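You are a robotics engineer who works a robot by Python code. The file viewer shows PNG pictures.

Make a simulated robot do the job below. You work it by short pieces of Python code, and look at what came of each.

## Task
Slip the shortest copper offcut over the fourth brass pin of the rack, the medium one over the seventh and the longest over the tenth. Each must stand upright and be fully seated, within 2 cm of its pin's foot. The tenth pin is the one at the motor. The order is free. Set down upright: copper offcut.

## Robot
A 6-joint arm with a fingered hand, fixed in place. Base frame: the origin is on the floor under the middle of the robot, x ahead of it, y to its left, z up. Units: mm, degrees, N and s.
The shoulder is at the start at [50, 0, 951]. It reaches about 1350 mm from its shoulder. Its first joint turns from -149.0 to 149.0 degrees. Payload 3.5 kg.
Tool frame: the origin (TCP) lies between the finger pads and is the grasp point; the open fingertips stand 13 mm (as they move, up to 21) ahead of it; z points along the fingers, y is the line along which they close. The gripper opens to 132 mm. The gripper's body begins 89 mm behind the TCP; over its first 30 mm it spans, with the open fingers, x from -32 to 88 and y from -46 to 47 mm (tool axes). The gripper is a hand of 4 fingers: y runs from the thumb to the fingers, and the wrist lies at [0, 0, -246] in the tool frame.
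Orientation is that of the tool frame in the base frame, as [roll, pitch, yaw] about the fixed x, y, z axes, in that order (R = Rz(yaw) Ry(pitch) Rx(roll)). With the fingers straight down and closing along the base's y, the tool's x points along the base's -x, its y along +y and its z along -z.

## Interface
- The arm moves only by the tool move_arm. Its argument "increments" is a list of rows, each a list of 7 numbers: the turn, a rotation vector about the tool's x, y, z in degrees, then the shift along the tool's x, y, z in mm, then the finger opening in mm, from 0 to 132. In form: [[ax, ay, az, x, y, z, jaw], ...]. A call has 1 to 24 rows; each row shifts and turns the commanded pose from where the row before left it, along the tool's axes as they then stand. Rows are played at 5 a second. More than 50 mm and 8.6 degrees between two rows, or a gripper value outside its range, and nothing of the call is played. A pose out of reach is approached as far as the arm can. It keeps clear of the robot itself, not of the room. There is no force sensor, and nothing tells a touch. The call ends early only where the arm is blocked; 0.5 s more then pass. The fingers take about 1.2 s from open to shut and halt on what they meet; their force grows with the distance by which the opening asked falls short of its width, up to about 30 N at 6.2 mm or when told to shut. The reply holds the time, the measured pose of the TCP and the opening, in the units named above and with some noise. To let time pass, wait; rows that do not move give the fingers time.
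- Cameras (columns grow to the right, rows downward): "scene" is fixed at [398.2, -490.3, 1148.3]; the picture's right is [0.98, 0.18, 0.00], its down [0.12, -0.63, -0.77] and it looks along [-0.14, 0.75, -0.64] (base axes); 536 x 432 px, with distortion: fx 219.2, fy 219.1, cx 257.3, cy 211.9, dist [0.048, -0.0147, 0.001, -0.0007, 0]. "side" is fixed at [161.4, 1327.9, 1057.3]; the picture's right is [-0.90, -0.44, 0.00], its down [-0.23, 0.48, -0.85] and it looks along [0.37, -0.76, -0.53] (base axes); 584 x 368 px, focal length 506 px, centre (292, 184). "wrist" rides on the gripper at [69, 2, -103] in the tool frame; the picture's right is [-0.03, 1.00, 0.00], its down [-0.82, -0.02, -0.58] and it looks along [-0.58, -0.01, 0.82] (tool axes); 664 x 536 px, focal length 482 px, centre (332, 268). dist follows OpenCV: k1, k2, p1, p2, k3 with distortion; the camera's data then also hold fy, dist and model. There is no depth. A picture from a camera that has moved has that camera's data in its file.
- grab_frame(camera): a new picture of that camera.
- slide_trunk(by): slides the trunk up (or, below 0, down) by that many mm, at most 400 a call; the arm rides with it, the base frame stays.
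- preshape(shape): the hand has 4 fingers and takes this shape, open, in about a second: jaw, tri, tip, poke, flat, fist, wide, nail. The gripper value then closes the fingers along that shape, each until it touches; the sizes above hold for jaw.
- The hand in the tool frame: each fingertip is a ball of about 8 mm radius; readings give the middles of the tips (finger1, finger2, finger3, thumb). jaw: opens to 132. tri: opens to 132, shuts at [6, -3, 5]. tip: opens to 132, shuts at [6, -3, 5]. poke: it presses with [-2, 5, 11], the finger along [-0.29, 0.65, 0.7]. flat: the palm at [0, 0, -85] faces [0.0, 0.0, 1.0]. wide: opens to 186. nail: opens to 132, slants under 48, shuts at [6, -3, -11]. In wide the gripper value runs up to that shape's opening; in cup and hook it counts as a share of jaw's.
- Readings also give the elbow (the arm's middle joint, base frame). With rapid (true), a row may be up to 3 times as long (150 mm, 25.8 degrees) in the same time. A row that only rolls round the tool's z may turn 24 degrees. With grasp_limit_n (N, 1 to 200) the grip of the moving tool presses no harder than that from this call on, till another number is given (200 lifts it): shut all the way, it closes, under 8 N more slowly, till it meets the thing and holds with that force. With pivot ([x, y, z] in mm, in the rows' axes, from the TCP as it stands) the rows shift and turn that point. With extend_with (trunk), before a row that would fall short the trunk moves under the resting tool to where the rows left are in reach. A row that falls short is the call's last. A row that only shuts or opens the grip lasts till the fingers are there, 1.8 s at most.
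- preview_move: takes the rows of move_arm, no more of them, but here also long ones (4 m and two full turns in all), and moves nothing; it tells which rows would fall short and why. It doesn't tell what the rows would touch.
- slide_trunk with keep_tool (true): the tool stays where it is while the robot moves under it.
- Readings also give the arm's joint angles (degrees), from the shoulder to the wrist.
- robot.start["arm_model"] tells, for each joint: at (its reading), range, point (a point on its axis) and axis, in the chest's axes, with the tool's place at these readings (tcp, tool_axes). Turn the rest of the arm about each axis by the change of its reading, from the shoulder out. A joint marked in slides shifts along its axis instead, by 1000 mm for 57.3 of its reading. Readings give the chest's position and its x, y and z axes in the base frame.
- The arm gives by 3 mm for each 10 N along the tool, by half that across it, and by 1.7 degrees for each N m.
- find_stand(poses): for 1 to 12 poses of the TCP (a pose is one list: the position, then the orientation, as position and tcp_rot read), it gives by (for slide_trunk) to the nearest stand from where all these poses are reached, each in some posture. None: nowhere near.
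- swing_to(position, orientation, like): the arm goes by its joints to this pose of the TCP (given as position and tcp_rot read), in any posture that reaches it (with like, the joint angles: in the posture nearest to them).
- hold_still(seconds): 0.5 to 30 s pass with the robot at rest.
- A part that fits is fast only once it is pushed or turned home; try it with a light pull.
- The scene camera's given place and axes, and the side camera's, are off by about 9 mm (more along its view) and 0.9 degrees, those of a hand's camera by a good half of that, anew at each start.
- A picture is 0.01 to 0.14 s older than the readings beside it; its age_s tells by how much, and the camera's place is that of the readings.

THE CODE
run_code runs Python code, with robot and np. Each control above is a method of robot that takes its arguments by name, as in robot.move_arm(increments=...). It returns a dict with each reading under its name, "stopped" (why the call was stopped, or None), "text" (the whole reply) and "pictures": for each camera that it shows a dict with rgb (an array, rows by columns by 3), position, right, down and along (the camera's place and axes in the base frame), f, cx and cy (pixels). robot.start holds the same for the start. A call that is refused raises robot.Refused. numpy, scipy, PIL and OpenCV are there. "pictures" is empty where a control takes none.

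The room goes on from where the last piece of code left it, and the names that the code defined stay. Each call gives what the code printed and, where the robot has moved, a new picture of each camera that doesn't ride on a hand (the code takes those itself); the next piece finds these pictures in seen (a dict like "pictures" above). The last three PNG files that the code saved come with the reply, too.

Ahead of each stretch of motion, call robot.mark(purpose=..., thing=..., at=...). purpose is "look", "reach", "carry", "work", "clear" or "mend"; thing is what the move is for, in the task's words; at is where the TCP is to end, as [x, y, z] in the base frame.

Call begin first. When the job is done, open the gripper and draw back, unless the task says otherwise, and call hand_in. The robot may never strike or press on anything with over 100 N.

Request:
begin()

```text
The code runs in /workdir/runs/start0.
time: 0.0
position: [169.6, 658.1, 704.6]
tcp_rot: [-179.9, 0.0, -179.9]
grip_width: 131.9
shape: jaw
fingertips: [[17.4, 73.8, 5.1], [-17.7, 73.8, 5.2], [-18.1, -74.1, 5.4], [18.1, -74.6, 5.0]]
joint angles: [-79.7, 0.0, 4.1, 6.7, 0.0, -90.0, -10.3]
elbow: [151.8, 560.5, 953.6]
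trunk travel left (down, up): [-616.0, 354.0]
chest position: [-0.6, -0.6, 950.8]
chest axes: [[1.0, 0.0004, 0.0], [-0.0004, 1.0, 0.0], [0.0, 0.0, 1.0]]
at 0 s; pictures: scene, side
```

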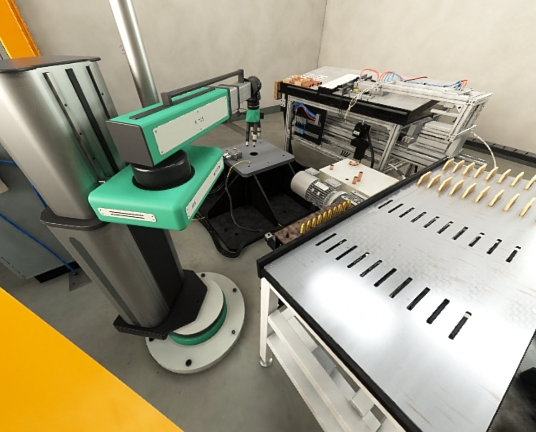

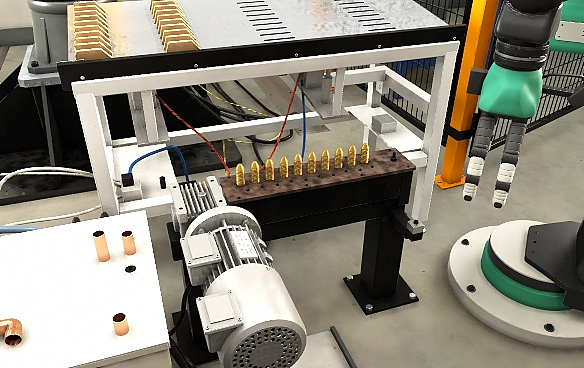

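```python
import numpy as np, cv2, json
from PIL import Image
print(robot.start.keys())
for k,v in robot.start.items():
    if k!='pictures': print(k, v)
for k,p in robot.start['pictures'].items():
    print(k,{a:b for a,b in p.items() if a!='rgb'})
P=robot.start['pictures']
def crop(rgb,x0,y0,x1,y1,s,name):
    im=Image.fromarray(rgb[y0:y1,x0:x1]).resize(((x1-x0)*s,(y1-y0)*s),Image.BICUBIC); im.save(name)
crop(P['side']['rgb'],0,0,584,368,2,'a.png')
crop(P['scene']['rgb'],250,130,430,270,7,'b.png')
crop(P['side']['rgb'],0,200,200,368,6,'c.png')
```

```text
dict_keys(['stopped', 'text', 'time', 'position', 'tcp_rot', 'grip_width', 'shape', 'fingertips', 'joint angles', 'elbow', 'trunk travel left (down, up)', 'chest position', 'chest axes', 'pictures', 'arm_model'])
stopped None
text time: 0.0
position: [169.6, 658.1, 704.6]
tcp_rot: [-179.9, 0.0, -179.9]
grip_width: 131.9
shape: jaw
fingertips: [[17.4, 73.8, 5.1], [-17.7, 73.8, 5.2], [-18.1, -74.1, 5.4], [18.1, -74.6, 5.0]]
joint angles: [-79.7, 0.0, 4.1, 6.7, 0.0, -90.0, -10.3]
elbow: [151.8, 560.5, 953.6]
trunk travel left (down, up): [-616.0, 354.0]
chest position: [-0.6, -0.6, 950.8]
chest axes: [[1.0, 0.0004, 0.0], [-0.0004, 1.0, 0.0], [0.0, 0.0, 1.0]]
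time 0.0
position [169.6, 658.1, 704.6]
tcp_rot [-179.9, 0.0, -179.9]
grip_width 131.9
shape jaw
fingertips [[17.4, 73.8, 5.1], [-17.7, 73.8, 5.2], [-18.1, -74.1, 5.4], [18.1, -74.6, 5.0]]
joint angles [-79.7, 0.0, 4.1, 6.7, 0.0, -90.0, -10.3]
elbow [151.8, 560.5, 953.6]
trunk travel left (down, up) [-616.0, 354.0]
chest position [-0.6, -0.6, 950.8]
chest axes [[1.0, 0.0004, 0.0], [-0.0004, 1.0, 0.0], [0.0, 0.0, 1.0]]
arm_model {'at': [-79.69, 0.0, 4.07, 6.74, 0.0, -89.96, -10.34], 'range': [[-147.0, 147.0], [0.0, 0.0], [0.0, 18.0], [0.0, 18.0], [-164.0, 164.0], [-115.0, 115.0], [-172.0, 172.0]], 'point': [[50.0, 0.0, -110.0], [50.0, 0.0, 0.0], [127.2, 424.1, 0.0], [151.8, 559.5, 0.0], [151.8, 559.5, 0.0], [169.7, 657.8, 0.0], [169.7, 657.9, -65.0]], 'axis': [[0.0, 0.0, -1.0], [0.0, 0.0, 0.0], [0.179, 0.9839, 0.0], [0.179, 0.9839, 0.0], [0.179, 0.9839, 0.0], [0.9838, -0.179, 0.0], [0.0001, 0.0007, -1.0]], 'slides': [False, False, True, True, False, False, False], 'tcp': [169.7, 658.0, -246.3], 'tool_axes': [[-1.0, -0.0005, -0.0001], [-0.0005, 1.0, 0.0007], [0.0001, 0.0007, -1.0]]}
scene {'position': array([ 398.2, -490.3, 1148.3]), 'right': array([0.9834, 0.1812, 0.    ]), 'down': array([ 0.1164, -0.6314, -0.7667]), 'along': array([-0.1389,  0.754 , -0.6421]), 'f': 219.2, 'cx': 257.3, 'cy': 211.9, 'fy': 219.1, 'dist': array([ 0.048 , -0.0147,  0.001 , -0.0007,  0.    ]), 'model': 'radial', 'age_s': 0.056}
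wrist {'position': array([101. , 659.3, 806.9]), 'right': array([2.380e-02, 9.997e-01, 6.000e-04]), 'down': array([ 0.8164, -0.0197,  0.5771]), 'along': array([ 0.5769, -0.0132, -0.8167]), 'f': 482.1, 'cx': 332.0, 'cy': 268.0, 'age_s': 0.041}
side {'position': array([ 161.4, 1327.9, 1057.3]), 'right': array([-0.8994, -0.4372,  0.    ]), 'down': array([-0.2312,  0.4756, -0.8487]), 'along': array([ 0.3711, -0.7633, -0.5288]), 'f': 505.5, 'cx': 292.0, 'cy': 184.0, 'age_s': 0.061}
at 0 s; pictures: a.png, b.png, c.png
```

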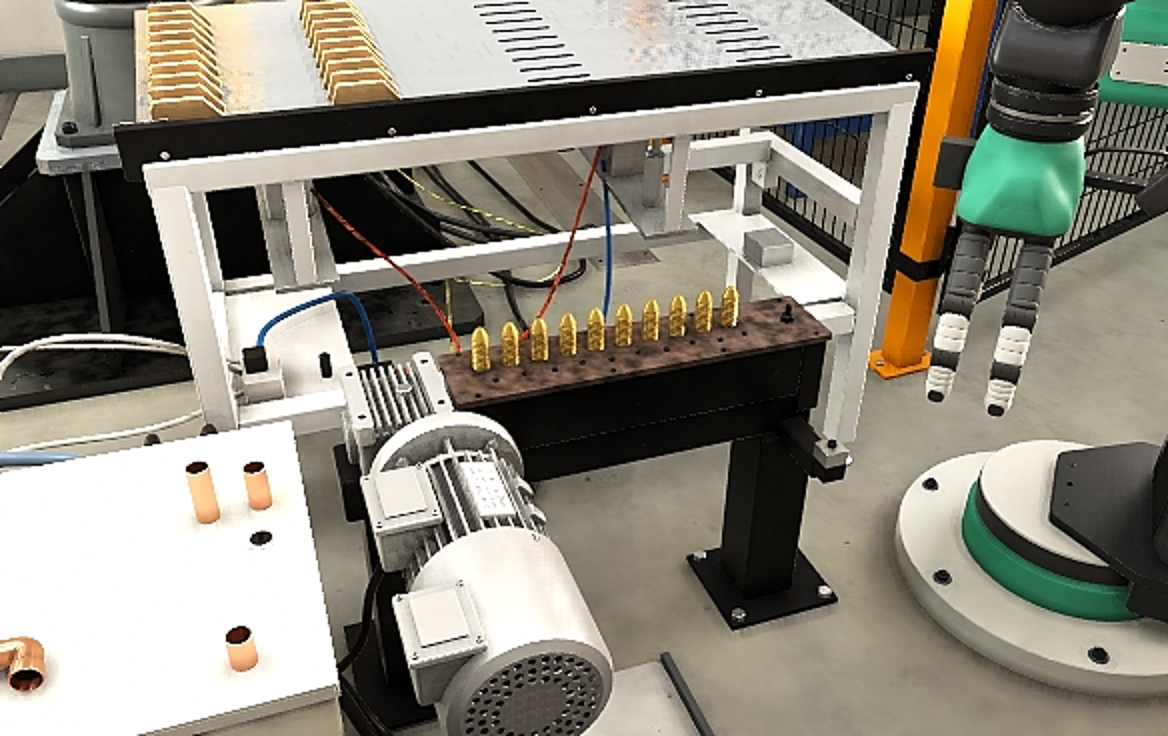

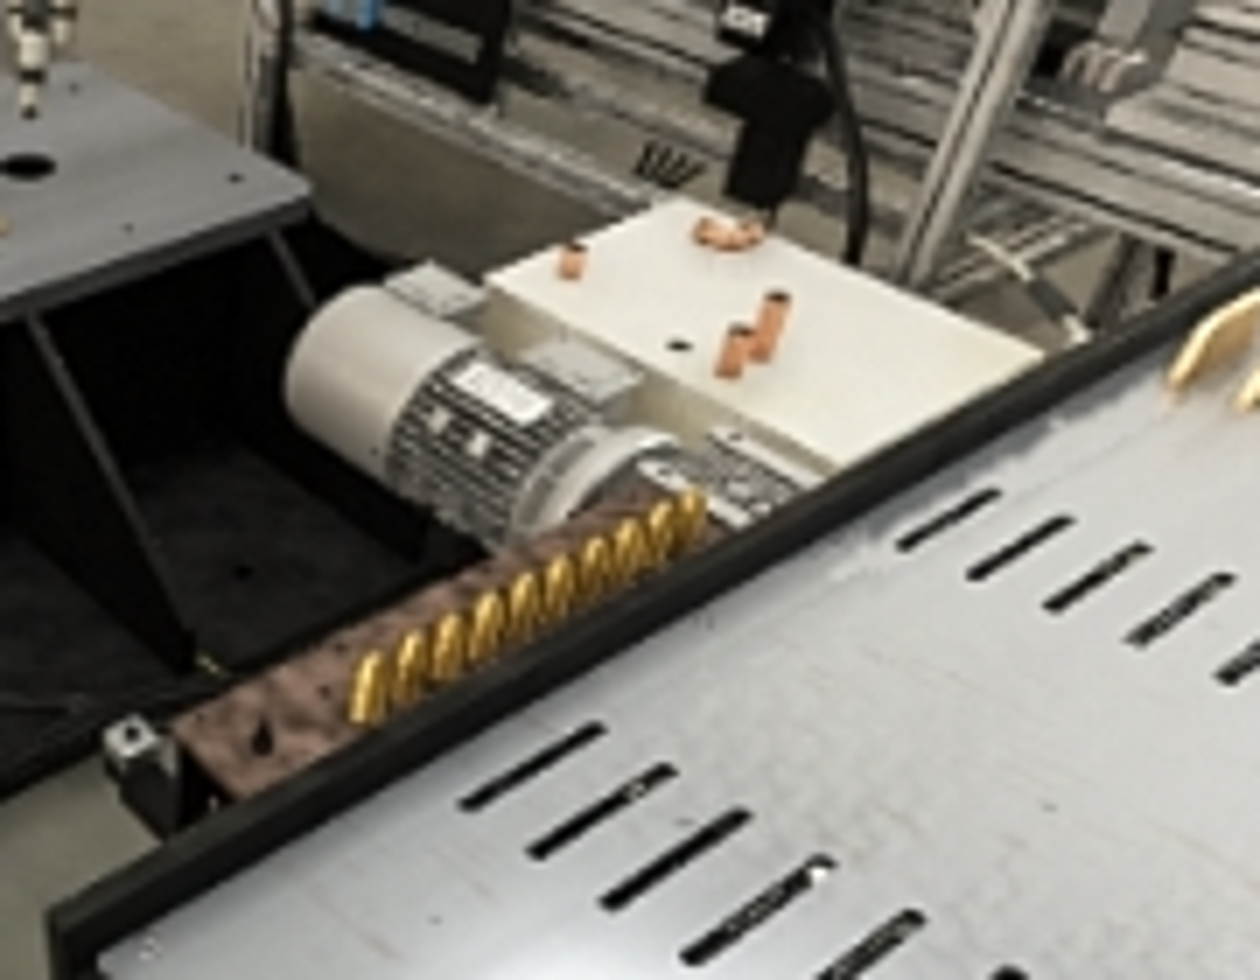

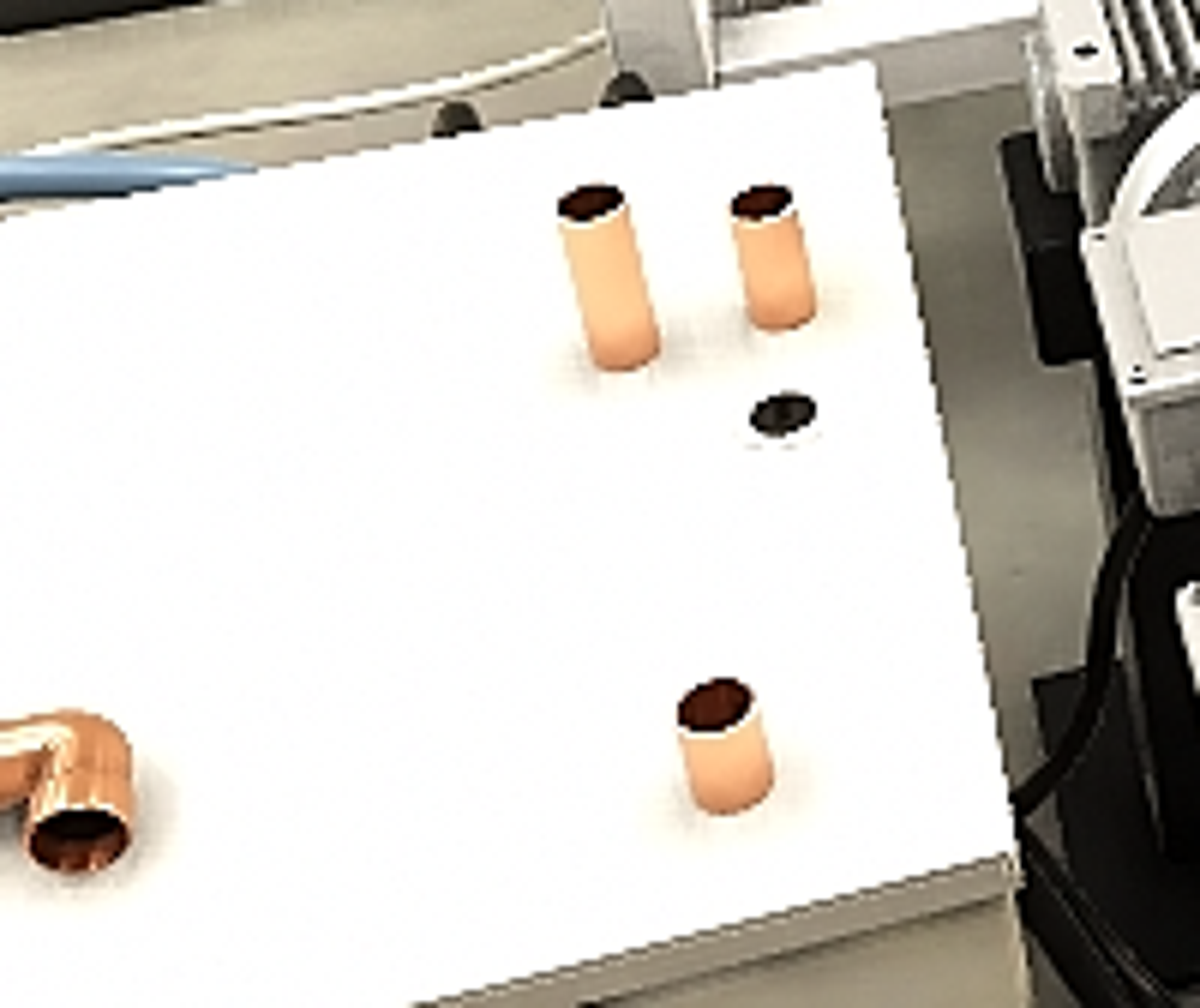

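```python
def ray(p,u,v):
    if 'dist' in p and p.get('dist') is not None:
        K=np.array([[p['f'],0,p['cx']],[0,p.get('fy',p['f']),p['cy']],[0,0,1]])
        x,y=cv2.undistortPoints(np.array([[[u,v]]],float),K,np.array(p['dist']))[0,0]
    else:
        x,y=(u-p['cx'])/p['f'],(v-p['cy'])/p['f']
    d=np.array(p['along'])+x*np.array(p['right'])+y*np.array(p['down'])
    return np.array(p['position'],float),d/np.linalg.norm(d)
def tri(obs):
    A=np.zeros((3,3));b=np.zeros(3);rs=[]
    for p,u,v in obs:
        o,d=ray(p,u,v);M=np.eye(3)-np.outer(d,d);A+=M;b+=M@o;rs.append((o,M))
    X=np.linalg.solve(A,b)
    return X,[round(float(np.linalg.norm(M@(X-o))),1) for o,M in rs]
def onz(p,u,v,z):
    o,d=ray(p,u,v);return o+d*(z-o[2])/d[2]
def proj(p,X):
    X=np.array(X,float)-np.array(p['position']);x=X@np.array(p['right']);y=X@np.array(p['down']);z=X@np.array(p['along'])
    x,y=x/z,y/z
    if p.get('dist') is not None:
        k1,k2,p1,p2,k3=p['dist'];r2=x*x+y*y;c=1+k1*r2+k2*r2**2+k3*r2**3
        x,y=x*c+2*p1*x*y+p2*(r2+2*x*x),y*c+p1*(r2+2*y*y)+2*p2*x*y
    return np.array([p['cx']+p['f']*x,p['cy']+p.get('fy',p['f'])*y]).T
np.set_printoptions(precision=1,suppress=True)
S,D=P['scene'],P['side']
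sc=lambda x,y:(S,250+x/7-.5,130+y/7-.5)
sd=lambda x,y:(D,x/6-.5,200+y/6-.5)
sa=lambda x,y:(D,x/2-.5,y/2-.5)
for n,o in dict(longtop=[sc(777,298),sd(592,203)],longbot=[sc(760,354),sd(625,350)],medtop=[sc(741,330),sd(762,203)],medbot=[sc(727,371),sd(783,312)],shorttop=[sc(574,247),sd(717,706)],shortbot=[sc(571,272),sd(733,788)],ring=[sc(679,346),sd(783,414)],
  pin1top=[sc(374,655),sa(731,286)],pin10top=[sc(697,492),sa(479,327)],pin1bot=[sc(360,716),sa(729,322)],corner=[sc(483,277),sd(1012,855)]).items():
    print(n,*tri(o))
Image.fromarray(P['wrist']['rgb']).save('w.png')
crop(D['rgb'],200,130,430,230,6,'a.png')
```

```text
longtop [811.6 805.7 470.3] [10.3, 10.3]
longbot [813.4 806.5 411.8] [9.1, 9.1]
medtop [779.9 768.3 455.9] [9.6, 9.6]
medbot [779.9 769.7 412.7] [8.9, 8.9]
shorttop [655.7 929.5 440.1] [9.9, 9.9]
shortbot [657.4 931.2 411.1] [7.9, 7.9]
ring [745.2 808.3 412. ] [10.0, 10.0]
pin1top [476.1 252.8 485.4] [8.6, 8.6]
pin10top [700.7 477.1 483.2] [9.7, 9.7]
pin1bot [474.7 249.7 433.4] [9.4, 9.4]
corner [575.5 913.8 407.2] [9.3, 9.3]
at 0 s; pictures: w.png, a.png
```

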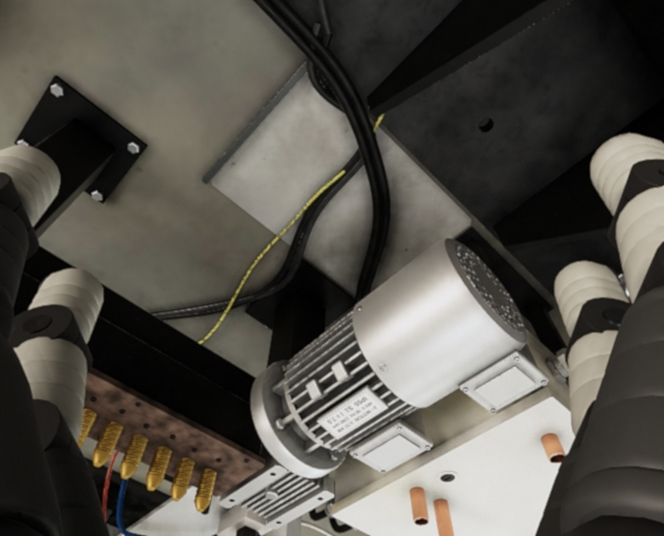

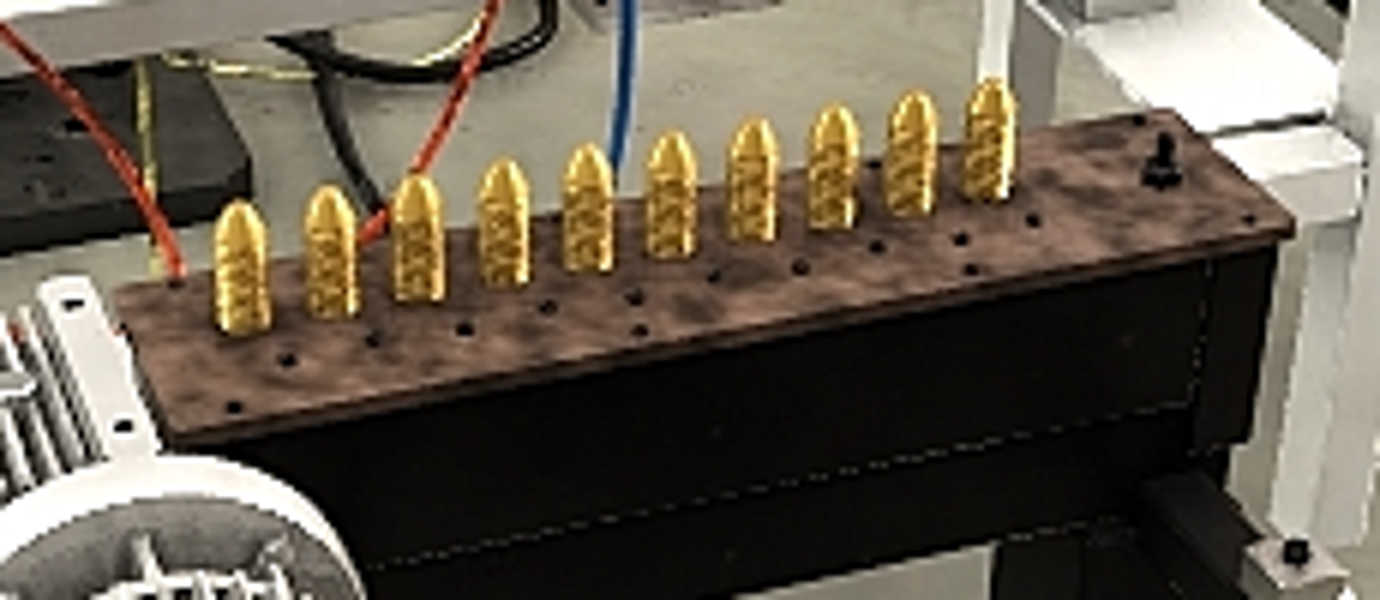

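```python
from scipy.spatial.transform import Rotation as Rot
crop(S['rgb'],0,0,536,432,2,'a.png')
crop(S['rgb'],60,60,320,320,4,'b.png')
for n,o in dict(tcorner=[(S,257.5,261),(D,466,25)],tcorner2=[(S,450,158),(D,58,63)]).items(): print(n,*tri(o))
for rows in ([[0,0,0,0,0,50,132]],[[0,0,0,0,0,260,132]],[[0,0,0,-490,270,160,132]]):
    try:
        r=robot.preview_move(increments=rows);print(r['text'])
    except Exception as e: print(e)
print(robot.find_stand(poses=[[657,931,440,180,0,180],[550,327,450,180,0,225]])['text'])
print([m for m in dir(robot) if not m.startswith('_')])
```

```text
tcorner [ 341.6 -147.5  694.4] [6.0, 6.0]
tcorner2 [1085.3  584.5  691.9] [7.9, 7.9]
would fall short: row 1 (row 1: the arm can't take that pose from this posture; short by 49.0 mm and 0.0 degrees; the last pose is in reach with the trunk moved by -50.0 mm; with extend_with the robot looks for a place from which the rows are in reach)
fingertips at the last pose, as now bent (base frame): [[152.0, 732.0, 649.0], [188.0, 732.0, 649.0], [188.0, 584.0, 649.0], [152.0, 584.0, 649.0]]
would fall short: row 1 (row 1: the arm can't take that pose from this posture; short by 259.0 mm and 0.0 degrees; no clear posture reaches the last pose from here; with extend_with the robot looks for a place from which the rows are in reach)
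fingertips at the last pose, as now bent (base frame): [[152.0, 732.0, 439.0], [188.0, 732.0, 439.0], [188.0, 584.0, 439.0], [152.0, 584.0, 439.0]]
would fall short: row 1 (row 1: the arm can't take that pose from this posture; short by 577.0 mm and 0.0 degrees; no clear posture reaches the last pose from here; with extend_with the robot looks for a place from which the rows are in reach)
fingertips at the last pose, as now bent (base frame): [[642.0, 1002.0, 540.0], [678.0, 1002.0, 540.0], [678.0, 854.0, 540.0], [642.0, 854.0, 540.0]]
by: None
['Refused', 'start']
at 0 s; pictures: scene, side, a.png, b.png
```

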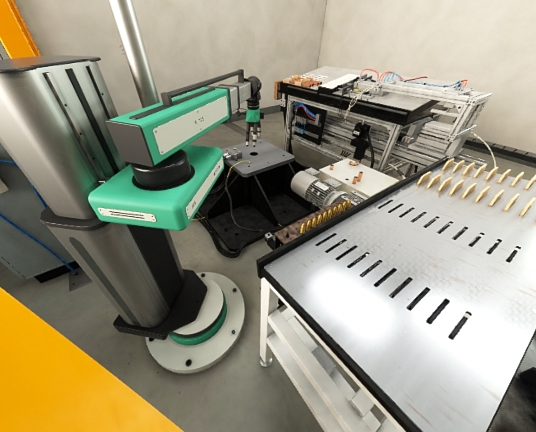

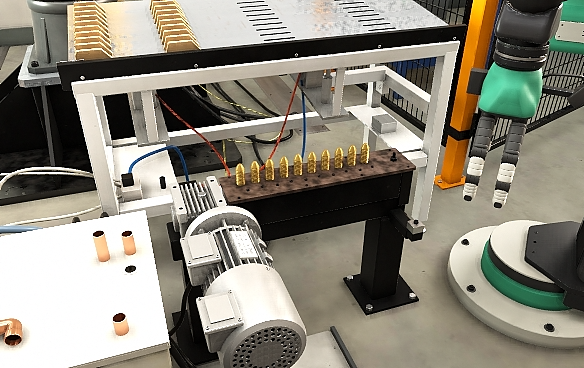

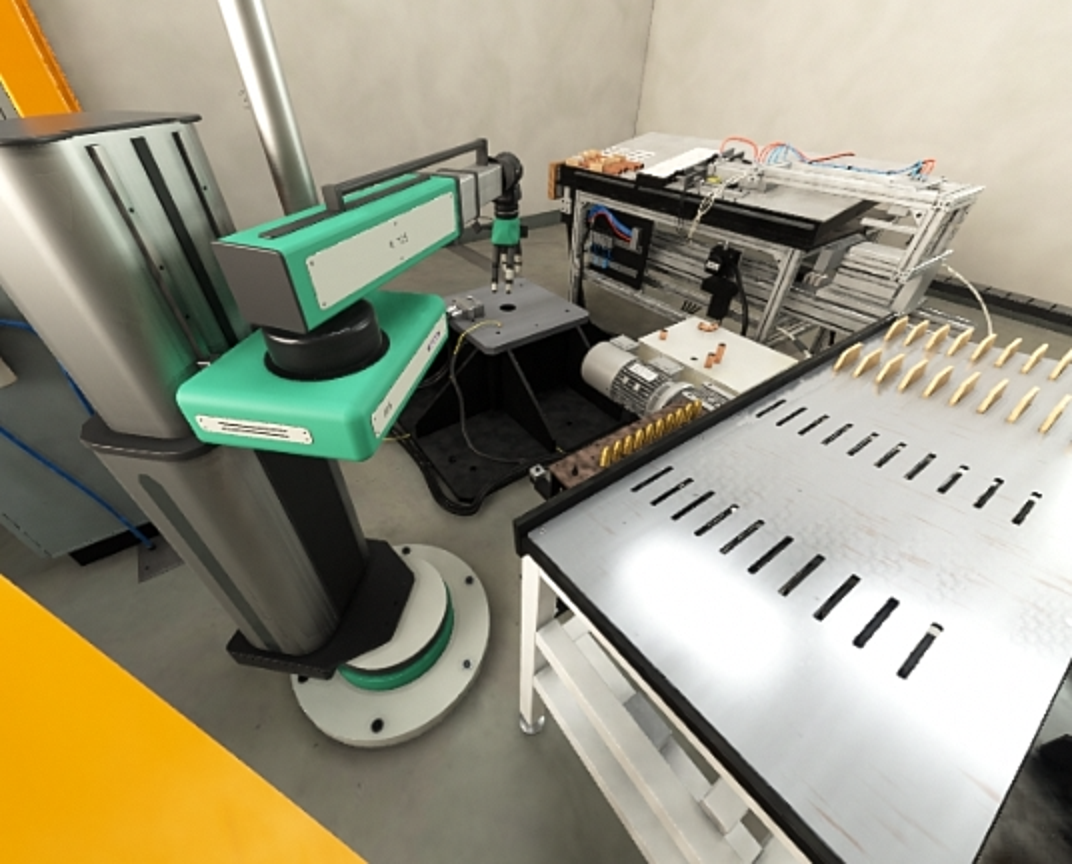

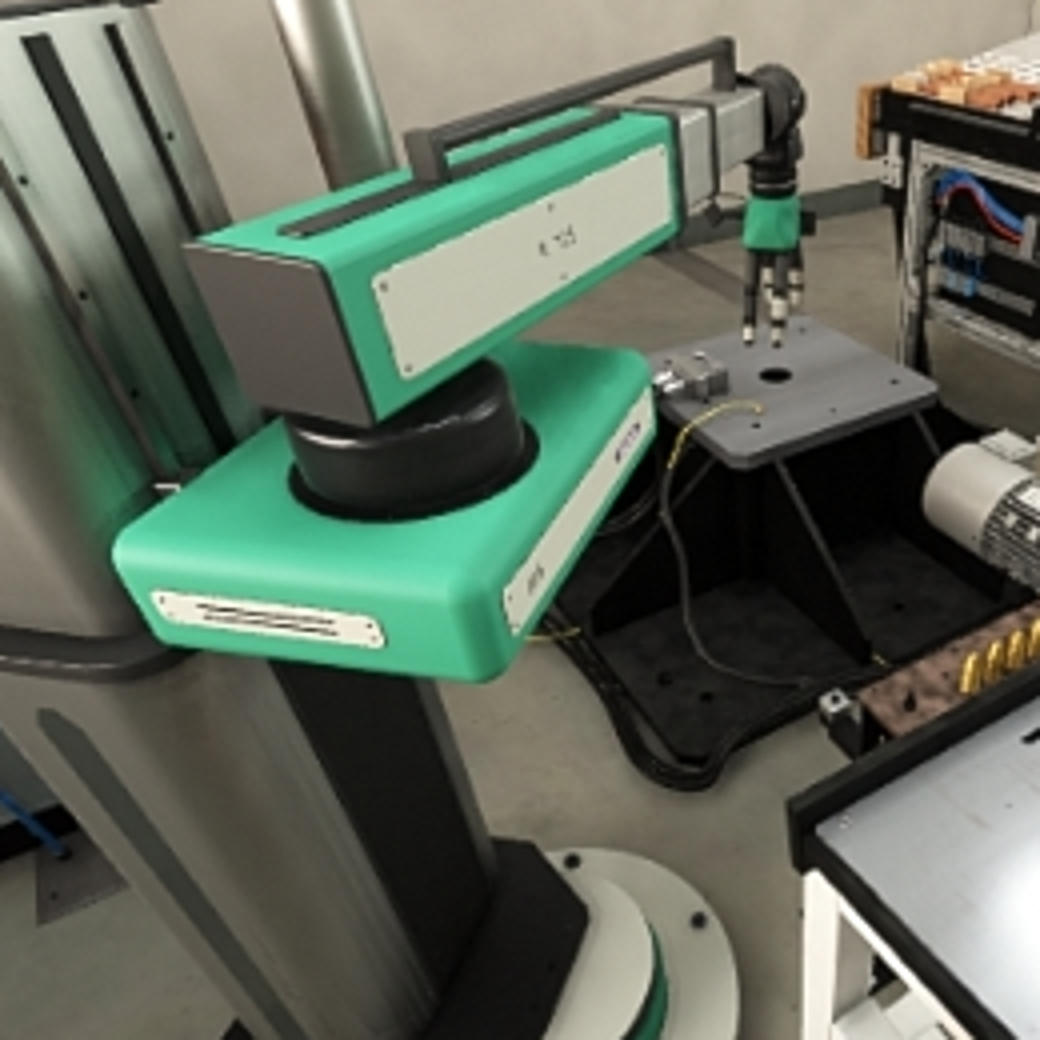

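```python
for dz in (3,10,25):
    print(dz,robot.preview_move(increments=[[0,0,0,0,0,dz,132]])['text'].split('\n')[0])
def Rdown(az,tilt=0):
    # tool x points back toward the robot (azimuth az+180); fingers lean outward by tilt
    return Rot.from_euler('z',az,degrees=True)*Rot.from_euler('y',-tilt,degrees=True)*Rot.from_euler('xyz',[180,0,180],degrees=True)
print(Rdown(45,10).as_matrix().round(2).tolist())
for xy in ([657,931],[813,806],[780,769],[550,327],[700,477]):
    out=[]
    for t in (0,3,6,10,15):
        e=Rdown(45,t).as_euler('xyz',degrees=True)
        out.append(robot.find_stand(poses=[[*xy,440,*map(float,e)]])['text'])
    print(xy,out)
W0=P['wrist']
crop(W0['rgb'],380,410,600,536,6,'a.png')
crop(W0['rgb'],60,390,260,536,6,'b.png')
```

```text
3 every row is in reach
10 would fall short: row 1 (row 1: the arm can't take that pose from this posture; short by 10.0 mm and 0.0 degrees; no clear posture reaches the last pose from here; with extend_with the robot looks for a place from which the rows are in reach)
25 would fall short: row 1 (row 1: the arm can't take that pose from this posture; short by 25.0 mm and 0.0 degrees; no clear posture reaches the last pose from here; with extend_with the robot looks for a place from which the rows are in reach)
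[[-0.7, -0.71, 0.12], [-0.7, 0.71, 0.12], [-0.17, 0.0, -0.98]]
[657, 931] ['by: None', 'by: None', 'by: None', 'by: None', 'by: None']
[813, 806] ['by: None', 'by: None', 'by: None', 'by: None', 'by: None']
[780, 769] ['by: None', 'by: None', 'by: None', 'by: None', 'by: None']
[550, 327] ['by: None', 'by: None', 'by: None', 'by: None', 'by: None']
[700, 477] ['by: None', 'by: None', 'by: None', 'by: None', 'by: None']
at 0 s; pictures: scene, side, a.png, b.png
```

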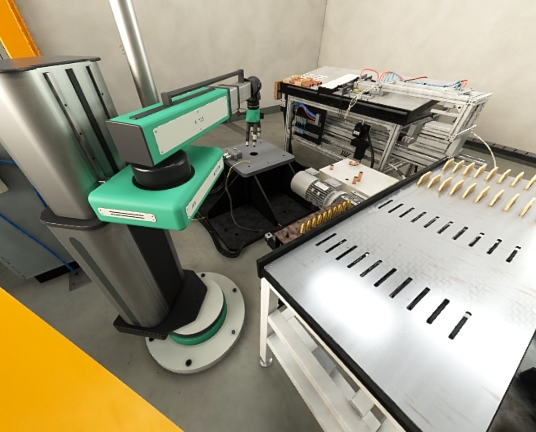

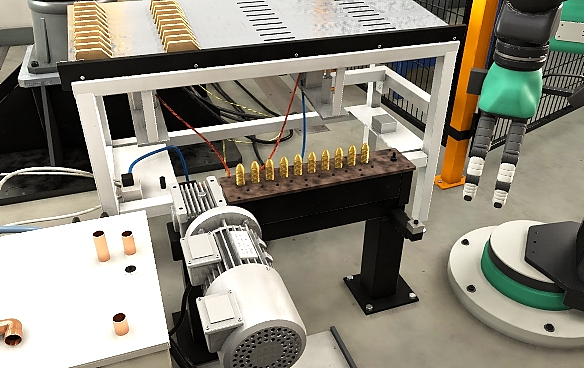

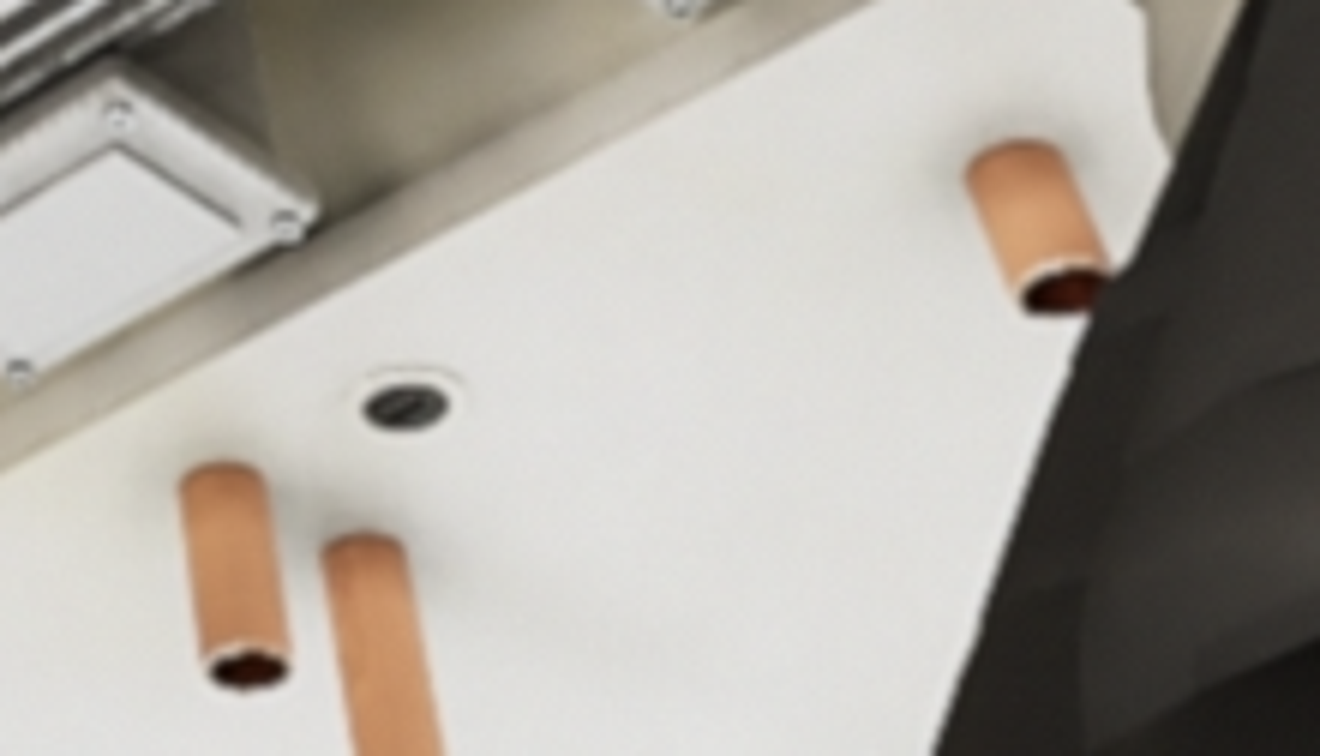

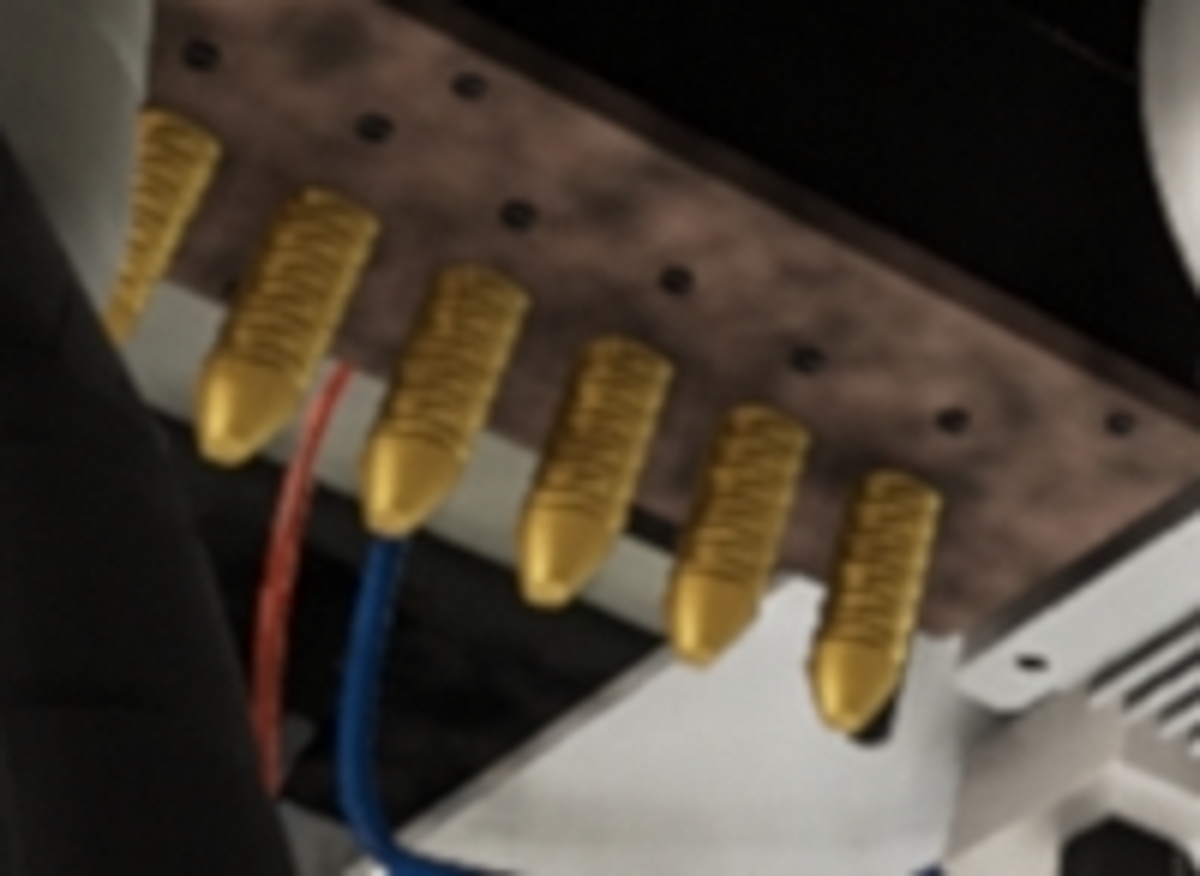

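```python
wa=lambda x,y:(W0,380+x/6-.5,410+y/6-.5)
wb=lambda x,y:(W0,60+x/6-.5,390+y/6-.5)
sp=lambda x,y:(D,200+x/6-.5,130+y/6-.5)
for n,o in dict(medtop=[sc(741,330),sd(762,203),wa(247,668)],shorttop=[sc(574,247),sd(717,706),wa(1068,287)],ring=[sc(679,346),sd(783,414),wa(405,408)],pin10=[sc(697,492),sp(240,204),wb(845,722)]).items():
    print(n,*tri(o),'| sc+w',*tri([o[0],o[2]]),'| sd+w',*tri(o[1:]))
cur=dict(robot.start)
def pose(r): return np.array(r['position'],float),Rot.from_euler('xyz',r['tcp_rot'],degrees=True)
def rows_to(p0,R0,p1,R1,j0,j1,n):
    rows=[];rv=(R0.inv()*R1).as_rotvec();p,R=p0,R0
    for i in range(1,n+1):
        s=i/n;pn=p0+(p1-p0)*s;Rn=R0*Rot.from_rotvec(rv*s)
        rows.append([*map(float,(R.inv()*Rn).as_rotvec(degrees=True)),*map(float,R.inv().apply(pn-p)),float(j0+(j1-j0)*s)]);p,R=pn,Rn
    return rows
p0,R0=pose(cur)
for xy in ([657,931],[813,806],[780,769],[550,327],[700,477]):
  for t in (0,5,10):
    z=p0[2]+246*(1-np.cos(np.radians(t)))
    print(xy,t,robot.preview_move(increments=rows_to(p0,R0,np.array([*xy,z]),Rdown(45,t),132,132,4))['text'].split('\n')[0][:150])
```

```text
medtop [780.3 767.8 457.7] [10.9, 8.3, 3.0] | sc+w [773.7 764.2 457.8] [6.3, 6.3] | sd+w [788.9 767.9 458.4] [1.6, 1.6]
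shorttop [655.7 931.  442.5] [11.8, 8.3, 4.1] | sc+w [650.  927.8 442.3] [7.5, 7.5] | sd+w [660.6 933.  446.2] [2.3, 2.3]
ring [745.6 808.4 413.9] [11.6, 8.5, 3.3] | sc+w [739.1 805.  414.2] [6.9, 6.9] | sd+w [753.2 809.2 415.3] [1.9, 1.9]
pin10 [700.4 477.6 483.1] [9.5, 8.4, 1.1] | sc+w [695.3 477.1 481.8] [5.0, 5.0] | sd+w [709.4 474.8 482.3] [2.7, 2.7]
[657, 931] 0 every row is in reach
[657, 931] 5 every row is in reach
[657, 931] 10 every row is in reach
[813, 806] 0 would fall short: row 4 (row 4: joint 3 at its end (1 is at the shoulder); short by 21.0 mm and 1.0 degrees; no clear posture reaches the last pose fr
[813, 806] 5 would fall short: row 4 (row 4: joint 3 at its end (1 is at the shoulder); short by 32.0 mm and 2.0 degrees; another posture of the arm reaches the la
[813, 806] 10 would fall short: row 4 (row 4: joint 3 at its end (1 is at the shoulder); short by 21.0 mm and 1.0 degrees; another posture of the arm reaches the la
[780, 769] 0 would fall short: row 4 (row 4: joint 3 at its end (1 is at the shoulder); short by 10.0 mm and 1.0 degrees; another posture of the arm reaches the la
[780, 769] 5 would fall short: row 4 (row 4: the arm can't take that pose from this posture; short by 20.0 mm and 1.0 degrees; another posture of the arm reaches t
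[780, 769] 10 would fall short: row 4 (row 4: the arm can't take that pose from this posture; short by 10.0 mm and 1.0 degrees; another posture of the arm reaches t
[550, 327] 0 every row is in reach
[550, 327] 5 every row is in reach
[550, 327] 10 every row is in reach
[700, 477] 0 every row is in reach
[700, 477] 5 every row is in reach
[700, 477] 10 every row is in reach
at 0 s; pictures: scene, side
```

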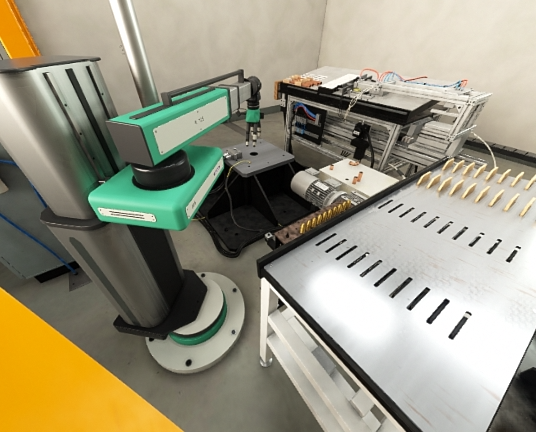

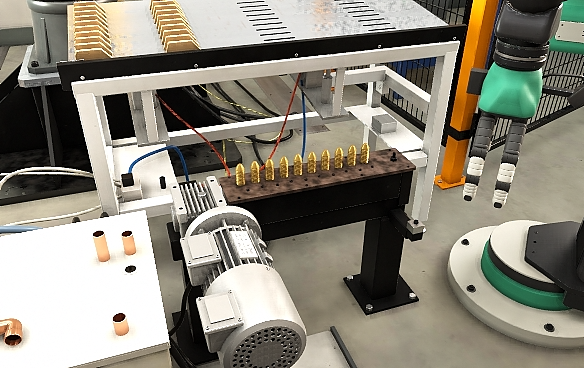

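```python
for xy in ([813,806],[780,769],[825,812],[665,937]):
  for t in (0,5,10,15):
   for n in (18,):
    z=p0[2]+246*(1-np.cos(np.radians(t)))
    print(xy,t,n,robot.preview_move(increments=rows_to(p0,R0,np.array([*xy,z]),Rdown(45,t),132,132,n))['text'].split('\n')[0][:330])
for xy in ([813,806],[780,769],[825,812],[665,937]):
    print(xy,[robot.find_stand(poses=[[*xy,454.6+246*(1-np.cos(np.radians(t))),*map(float,Rdown(45,t).as_euler('xyz',degrees=True))]])['text'] for t in (0,5,10,15)])
```

```text
[813, 806] 0 18 would fall short: row 16 (row 16: the arm can't take that pose from this posture; short by 13.0 mm and 1.0 degrees; no clear posture reaches the last pose from here; with extend_with the robot looks for a place from which the rows are in reach)
[813, 806] 5 18 would fall short: row 16 (row 16: the arm can't take that pose from this posture; short by 25.0 mm and 2.0 degrees; another posture of the arm reaches the last pose; with extend_with the robot looks for a place from which the rows are in reach)
[813, 806] 10 18 would fall short: row 14 (row 14: the arm can't take that pose from this posture; short by 13.0 mm and 1.0 degrees; another posture of the arm reaches the last pose; with extend_with the robot looks for a place from which the rows are in reach)
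[813, 806] 15 18 would fall short: row 14 (row 14: the arm can't take that pose from this posture; short by 25.0 mm and 2.0 degrees; another posture of the arm reaches the last pose; with extend_with the robot looks for a place from which the rows are in reach)
[780, 769] 0 18 every row is in reach
[780, 769] 5 18 would fall short: row 16 (row 16: the arm can't take that pose from this posture; short by 12.0 mm and 1.0 degrees; another posture of the arm reaches the last pose; with extend_with the robot looks for a place from which the rows are in reach)
[780, 769] 10 18 would fall short: row 16 (row 16: the arm can't take that pose from this posture; short by 24.0 mm and 2.0 degrees; another posture of the arm reaches the last pose; with extend_with the robot looks for a place from which the rows are in reach)
[780, 769] 15 18 would fall short: row 14 (row 14: the arm can't take that pose from this posture; short by 23.0 mm and 2.0 degrees; another posture of the arm reaches the last pose; with extend_with the robot looks for a place from which the rows are in reach)
[825, 812] 0 18 would fall short: row 16 (row 16: the arm is stretched; short by 13.0 mm and 1.0 degrees; no clear posture reaches the last pose from here; with extend_with the robot looks for a place from which the rows are in reach)
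[825, 812] 5 18 would fall short: row 16 (row 16: the arm can't take that pose from this posture; short by 26.0 mm and 2.0 degrees; another posture of the arm reaches the last pose; with extend_with the robot looks for a place from which the rows are in reach)
[825, 812] 10 18 would fall short: row 16 (row 16: the arm can't take that pose from this posture; short by 26.0 mm and 2.0 degrees; another posture of the arm reaches the last pose; with extend_with the robot looks for a place from which the rows are in reach)
[825, 812] 15 18 would fall short: row 14, 18 (row 14: the arm can't take that pose from this posture; short by 38.0 mm and 3.0 degrees; another posture of the arm reaches the last pose; with extend_with the robot looks for a place from which the rows are in reach)
[665, 937] 0 18 would fall short: row 16 (row 16: joint 3 at its end (1 is at the shoulder); short by 11.0 mm and 1.0 degrees; no clear posture reaches the last pose from here; with extend_with the robot looks for a place from which the rows are in reach)
[665, 937] 5 18 would fall short: row 16 (row 16: the arm can't take that pose from this posture; short by 22.0 mm and 2.0 degrees; another posture of the arm reaches the last pose; with extend_with the robot looks for a place from which the rows are in reach)
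[665, 937] 10 18 would fall short: row 16 (row 16: the arm can't take that pose from this posture; short by 22.0 mm and 2.0 degrees; another posture of the arm reaches the last pose; with extend_with the robot looks for a place from which the rows are in reach)
[665, 937] 15 18 would fall short: row 14, 18 (row 14: the arm can't take that pose from this posture; short by 31.0 mm and 3.0 degrees; another posture of the arm reaches the last pose; with extend_with the robot looks for a place from which the rows are in reach)
[813, 806] ['by: None', 'by: None', 'by: None', 'by: None']
[780, 769] ['by: None', 'by: None', 'by: None', 'by: None']
[825, 812] ['by: None', 'by: None', 'by: None', 'by: None']
[665, 937] ['by: None', 'by: None', 'by: None', 'by: None']
at 0 s; pictures: scene, side
```

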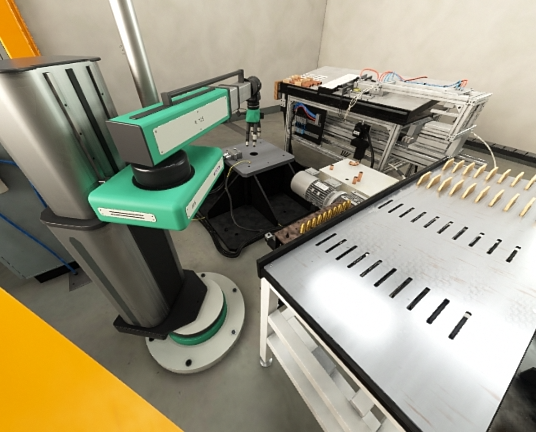

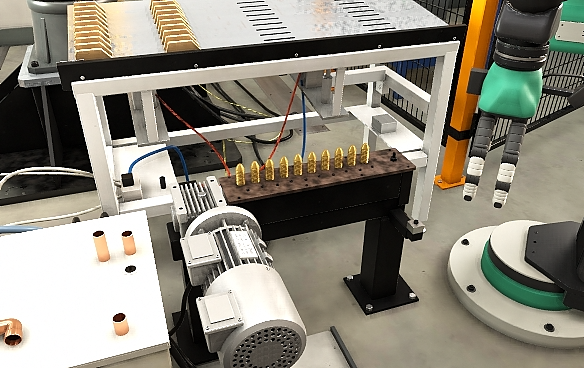

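```python
def rows_path(poses,p0,R0):
    rows=[];p,R=p0,R0
    for pn,Rn,j in poses:
        rows.append([*map(float,(R.inv()*Rn).as_rotvec(degrees=True)),*map(float,R.inv().apply(pn-p)),float(j)]);p,R=pn,Rn
    return rows
WR=np.array([0,0,-246.])
def level_path(p0,R0,xy,R1,j0,j1,ss):
    # wrist centre keeps its height
    w0=p0+R0.apply(WR); w1=np.array([xy[0],xy[1],0])+R1.apply(WR); w1[2]=w0[2]
    rv=(R0.inv()*R1).as_rotvec();out=[]
    for s in ss:
        Rn=R0*Rot.from_rotvec(rv*s);out.append((w0+(w1-w0)*s-Rn.apply(WR),Rn,j0+(j1-j0)*s))
    return out
for xy in ([813,806],[780,769],[825,812],[665,937]):
  for t in (0,5,10,15):
    ss=1-(1-np.arange(1,25)/24)**1.7
    print(xy,t,robot.preview_move(increments=rows_path(level_path(p0,R0,xy,Rdown(45,t),132,132,ss),p0,R0))['text'].split('\n')[0][:190])
```

```text
[813, 806] 0 every row is in reach
[813, 806] 5 every row is in reach
[813, 806] 10 every row is in reach
[813, 806] 15 every row is in reach
[780, 769] 0 every row is in reach
[780, 769] 5 every row is in reach
[780, 769] 10 every row is in reach
[780, 769] 15 every row is in reach
[825, 812] 0 would fall short: row 23 (row 23: joint 2, 3 at its end (1 is at the shoulder); short by 8.0 mm and 0.0 degrees; no clear posture reaches the last pose from here; with extend_with the robot 
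[825, 812] 5 every row is in reach
[825, 812] 10 every row is in reach
[825, 812] 15 every row is in reach
[665, 937] 0 would fall short: row 23 (row 23: joint 2, 3 at its end (1 is at the shoulder); short by 6.0 mm and 0.0 degrees; no clear posture reaches the last pose from here; with extend_with the robot 
[665, 937] 5 every row is in reach
[665, 937] 10 every row is in reach
[665, 937] 15 every row is in reach
at 0 s; pictures: scene, side
```

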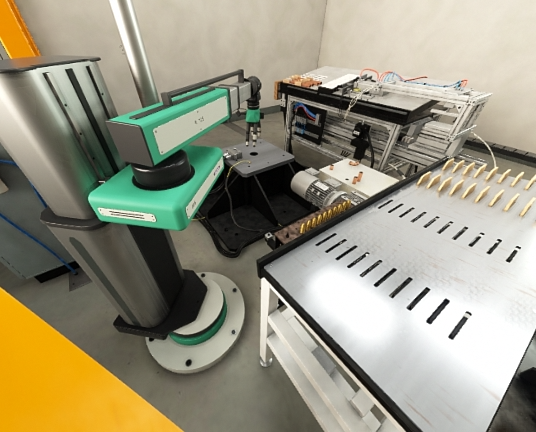

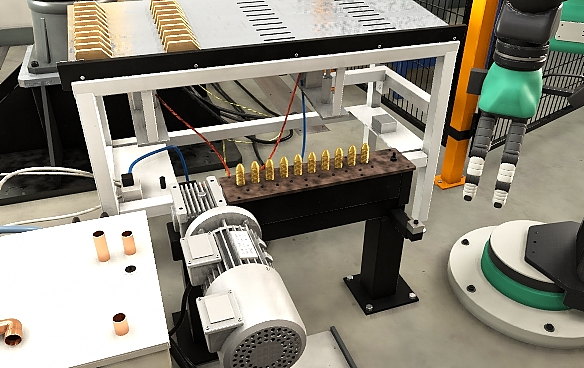

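```python
robot.mark(purpose='reach',thing='medium copper offcut',at=[780,768,452])
r=robot.preshape(shape='tri');print(r['text']);cur=r
g=robot.grab_frame(camera='wrist');print(g.keys());W1=g['pictures']['wrist'];Image.fromarray(W1['rgb']).save('w.png')
```

```text
time: 0.9
position: [169.8, 657.9, 704.6]
tcp_rot: [-179.9, 0.0, -179.9]
grip_width: 131.9
shape: tri
fingertips: [[17.4, 73.8, 5.1], [-17.7, 73.8, 5.2], [-18.1, -74.1, 5.4], [18.1, -74.6, 5.0]]
joint angles: [-79.7, 0.0, 4.1, 6.7, 0.0, -90.0, -10.4]
elbow: [151.4, 558.8, 952.8]
trunk travel left (down, up): [-616.0, 354.0]
chest position: [-0.6, -0.6, 950.8]
chest axes: [[1.0, 0.0, 0.0], [0.0, 1.0, 0.0], [0.0, 0.0, 1.0]]
dict_keys(['stopped', 'text', 'taken', 'pictures'])
at 1 s; pictures: scene, side, w.png
```

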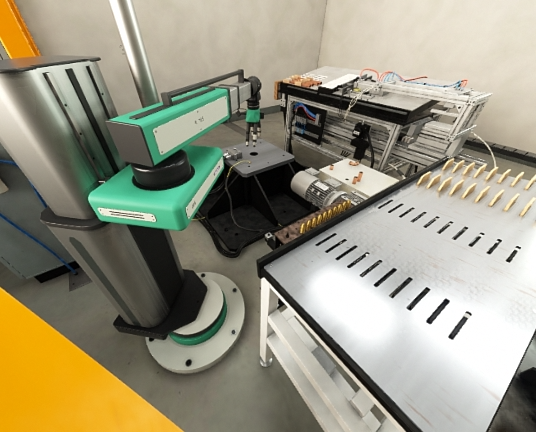

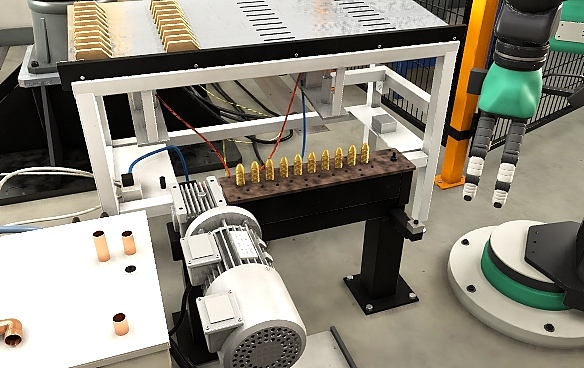

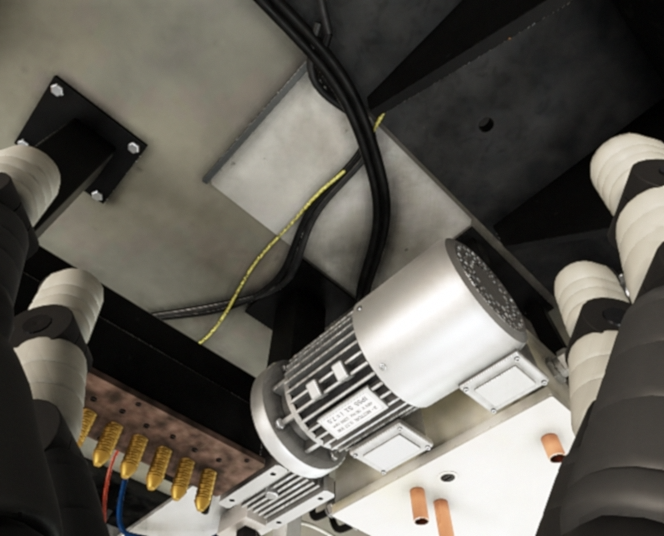

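```python
LOG=[]
def snap(name=None):
    g=robot.grab_frame(camera='wrist')['pictures']['wrist'];LOG.append((dict(cur),g))
    if name: Image.fromarray(g['rgb']).save(name)
    return g
LOG.append((dict(robot.start),W0));LOG.append((dict(cur),W1))
def brief(r): print({k:r[k] for k in ('time','position','tcp_rot','grip_width','fingertips','joint angles','chest position','stopped')})
robot.mark(purpose='reach',thing='longest copper offcut',at=[820,815,462])
p0,R0=pose(cur)
ss=np.r_[np.arange(1,10)*0.063,0.567+0.433*(1-(1-np.arange(1,13)/12)**1.6)]
path=level_path(p0,R0,[815,810],Rdown(45,8),132,50,ss)
rows=rows_path(path,p0,R0)
print(robot.preview_move(increments=rows)['text'])
cur=robot.move_arm(increments=rows[:9]);brief(cur);snap('w1.png')
```

```text
every row is in reach
fingertips at the last pose, as now bent (base frame): [[751.0, 849.0, 700.0], [776.0, 874.0, 705.0], [881.0, 769.0, 705.0], [855.0, 744.0, 700.0]]
{'time': 1.8, 'position': [241.6, 676.0, 705.1], 'tcp_rot': [179.8, 0.5, -175.2], 'grip_width': 117.7, 'fingertips': [[17.6, 58.9, 8.6], [-17.1, 58.8, 8.1], [-18.3, -59.3, 8.1], [17.7, -63.7, 7.4]], 'joint angles': [-74.3, 0.0, 5.0, 7.6, -0.5, -89.6, -20.5], 'chest position': [-0.6, -0.6, 950.8], 'stopped': None}
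at 2 s; pictures: scene, side, w1.png
```

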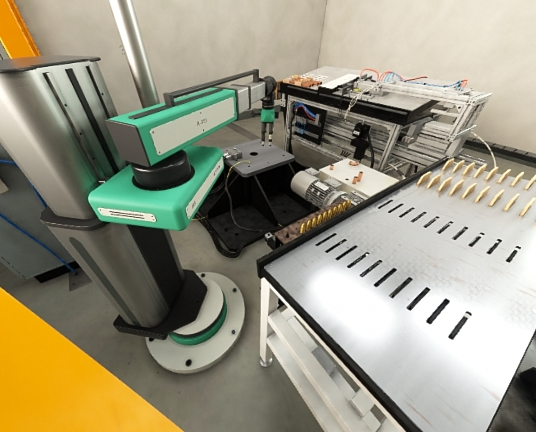

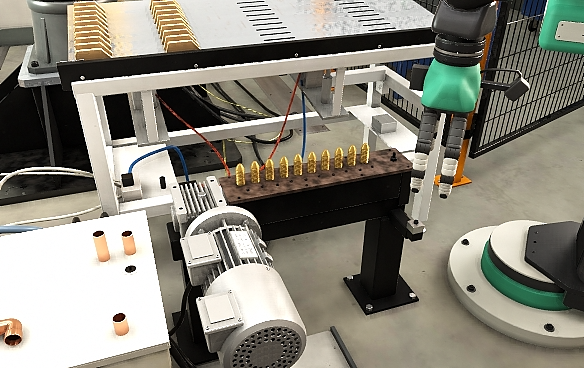

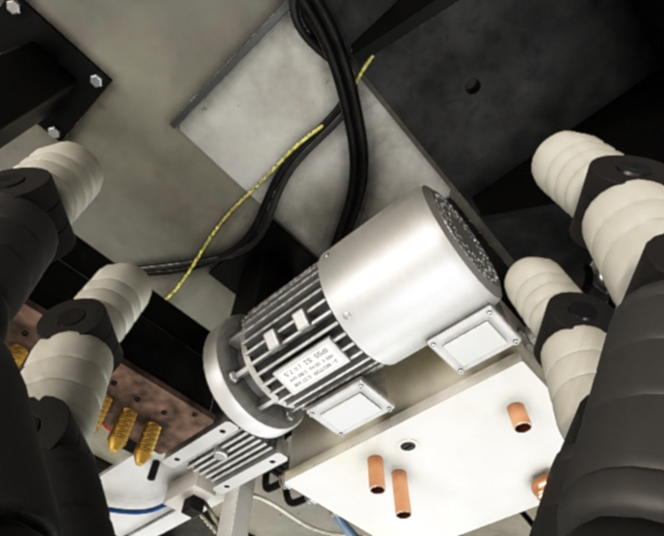

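```python
print(cur['text'])
```

```text
time: 1.8
position: [241.6, 676.0, 705.1]
tcp_rot: [179.8, 0.5, -175.2]
grip_width: 117.7
shape: tri
fingertips: [[17.6, 58.9, 8.6], [-17.1, 58.8, 8.1], [-18.3, -59.3, 8.1], [17.7, -63.7, 7.4]]
joint angles: [-74.3, 0.0, 5.0, 7.6, -0.5, -89.6, -20.5]
elbow: [213.7, 578.2, 953.3]
out of reach, approached as far as the arm can: row 2 (row 2: the arm can't take that pose from this posture; short by 11.0 mm and 1.0 degrees)
joints allow a turn about the tool's z of: [190.0, -150.0]
trunk travel left (down, up): [-616.0, 354.0]
chest position: [-0.6, -0.6, 950.8]
chest axes: [[1.0, 0.0, 0.0], [0.0, 1.0, 0.0], [0.0, 0.0, 1.0]]
at 2 s; pictures: none, as the robot has not moved
```

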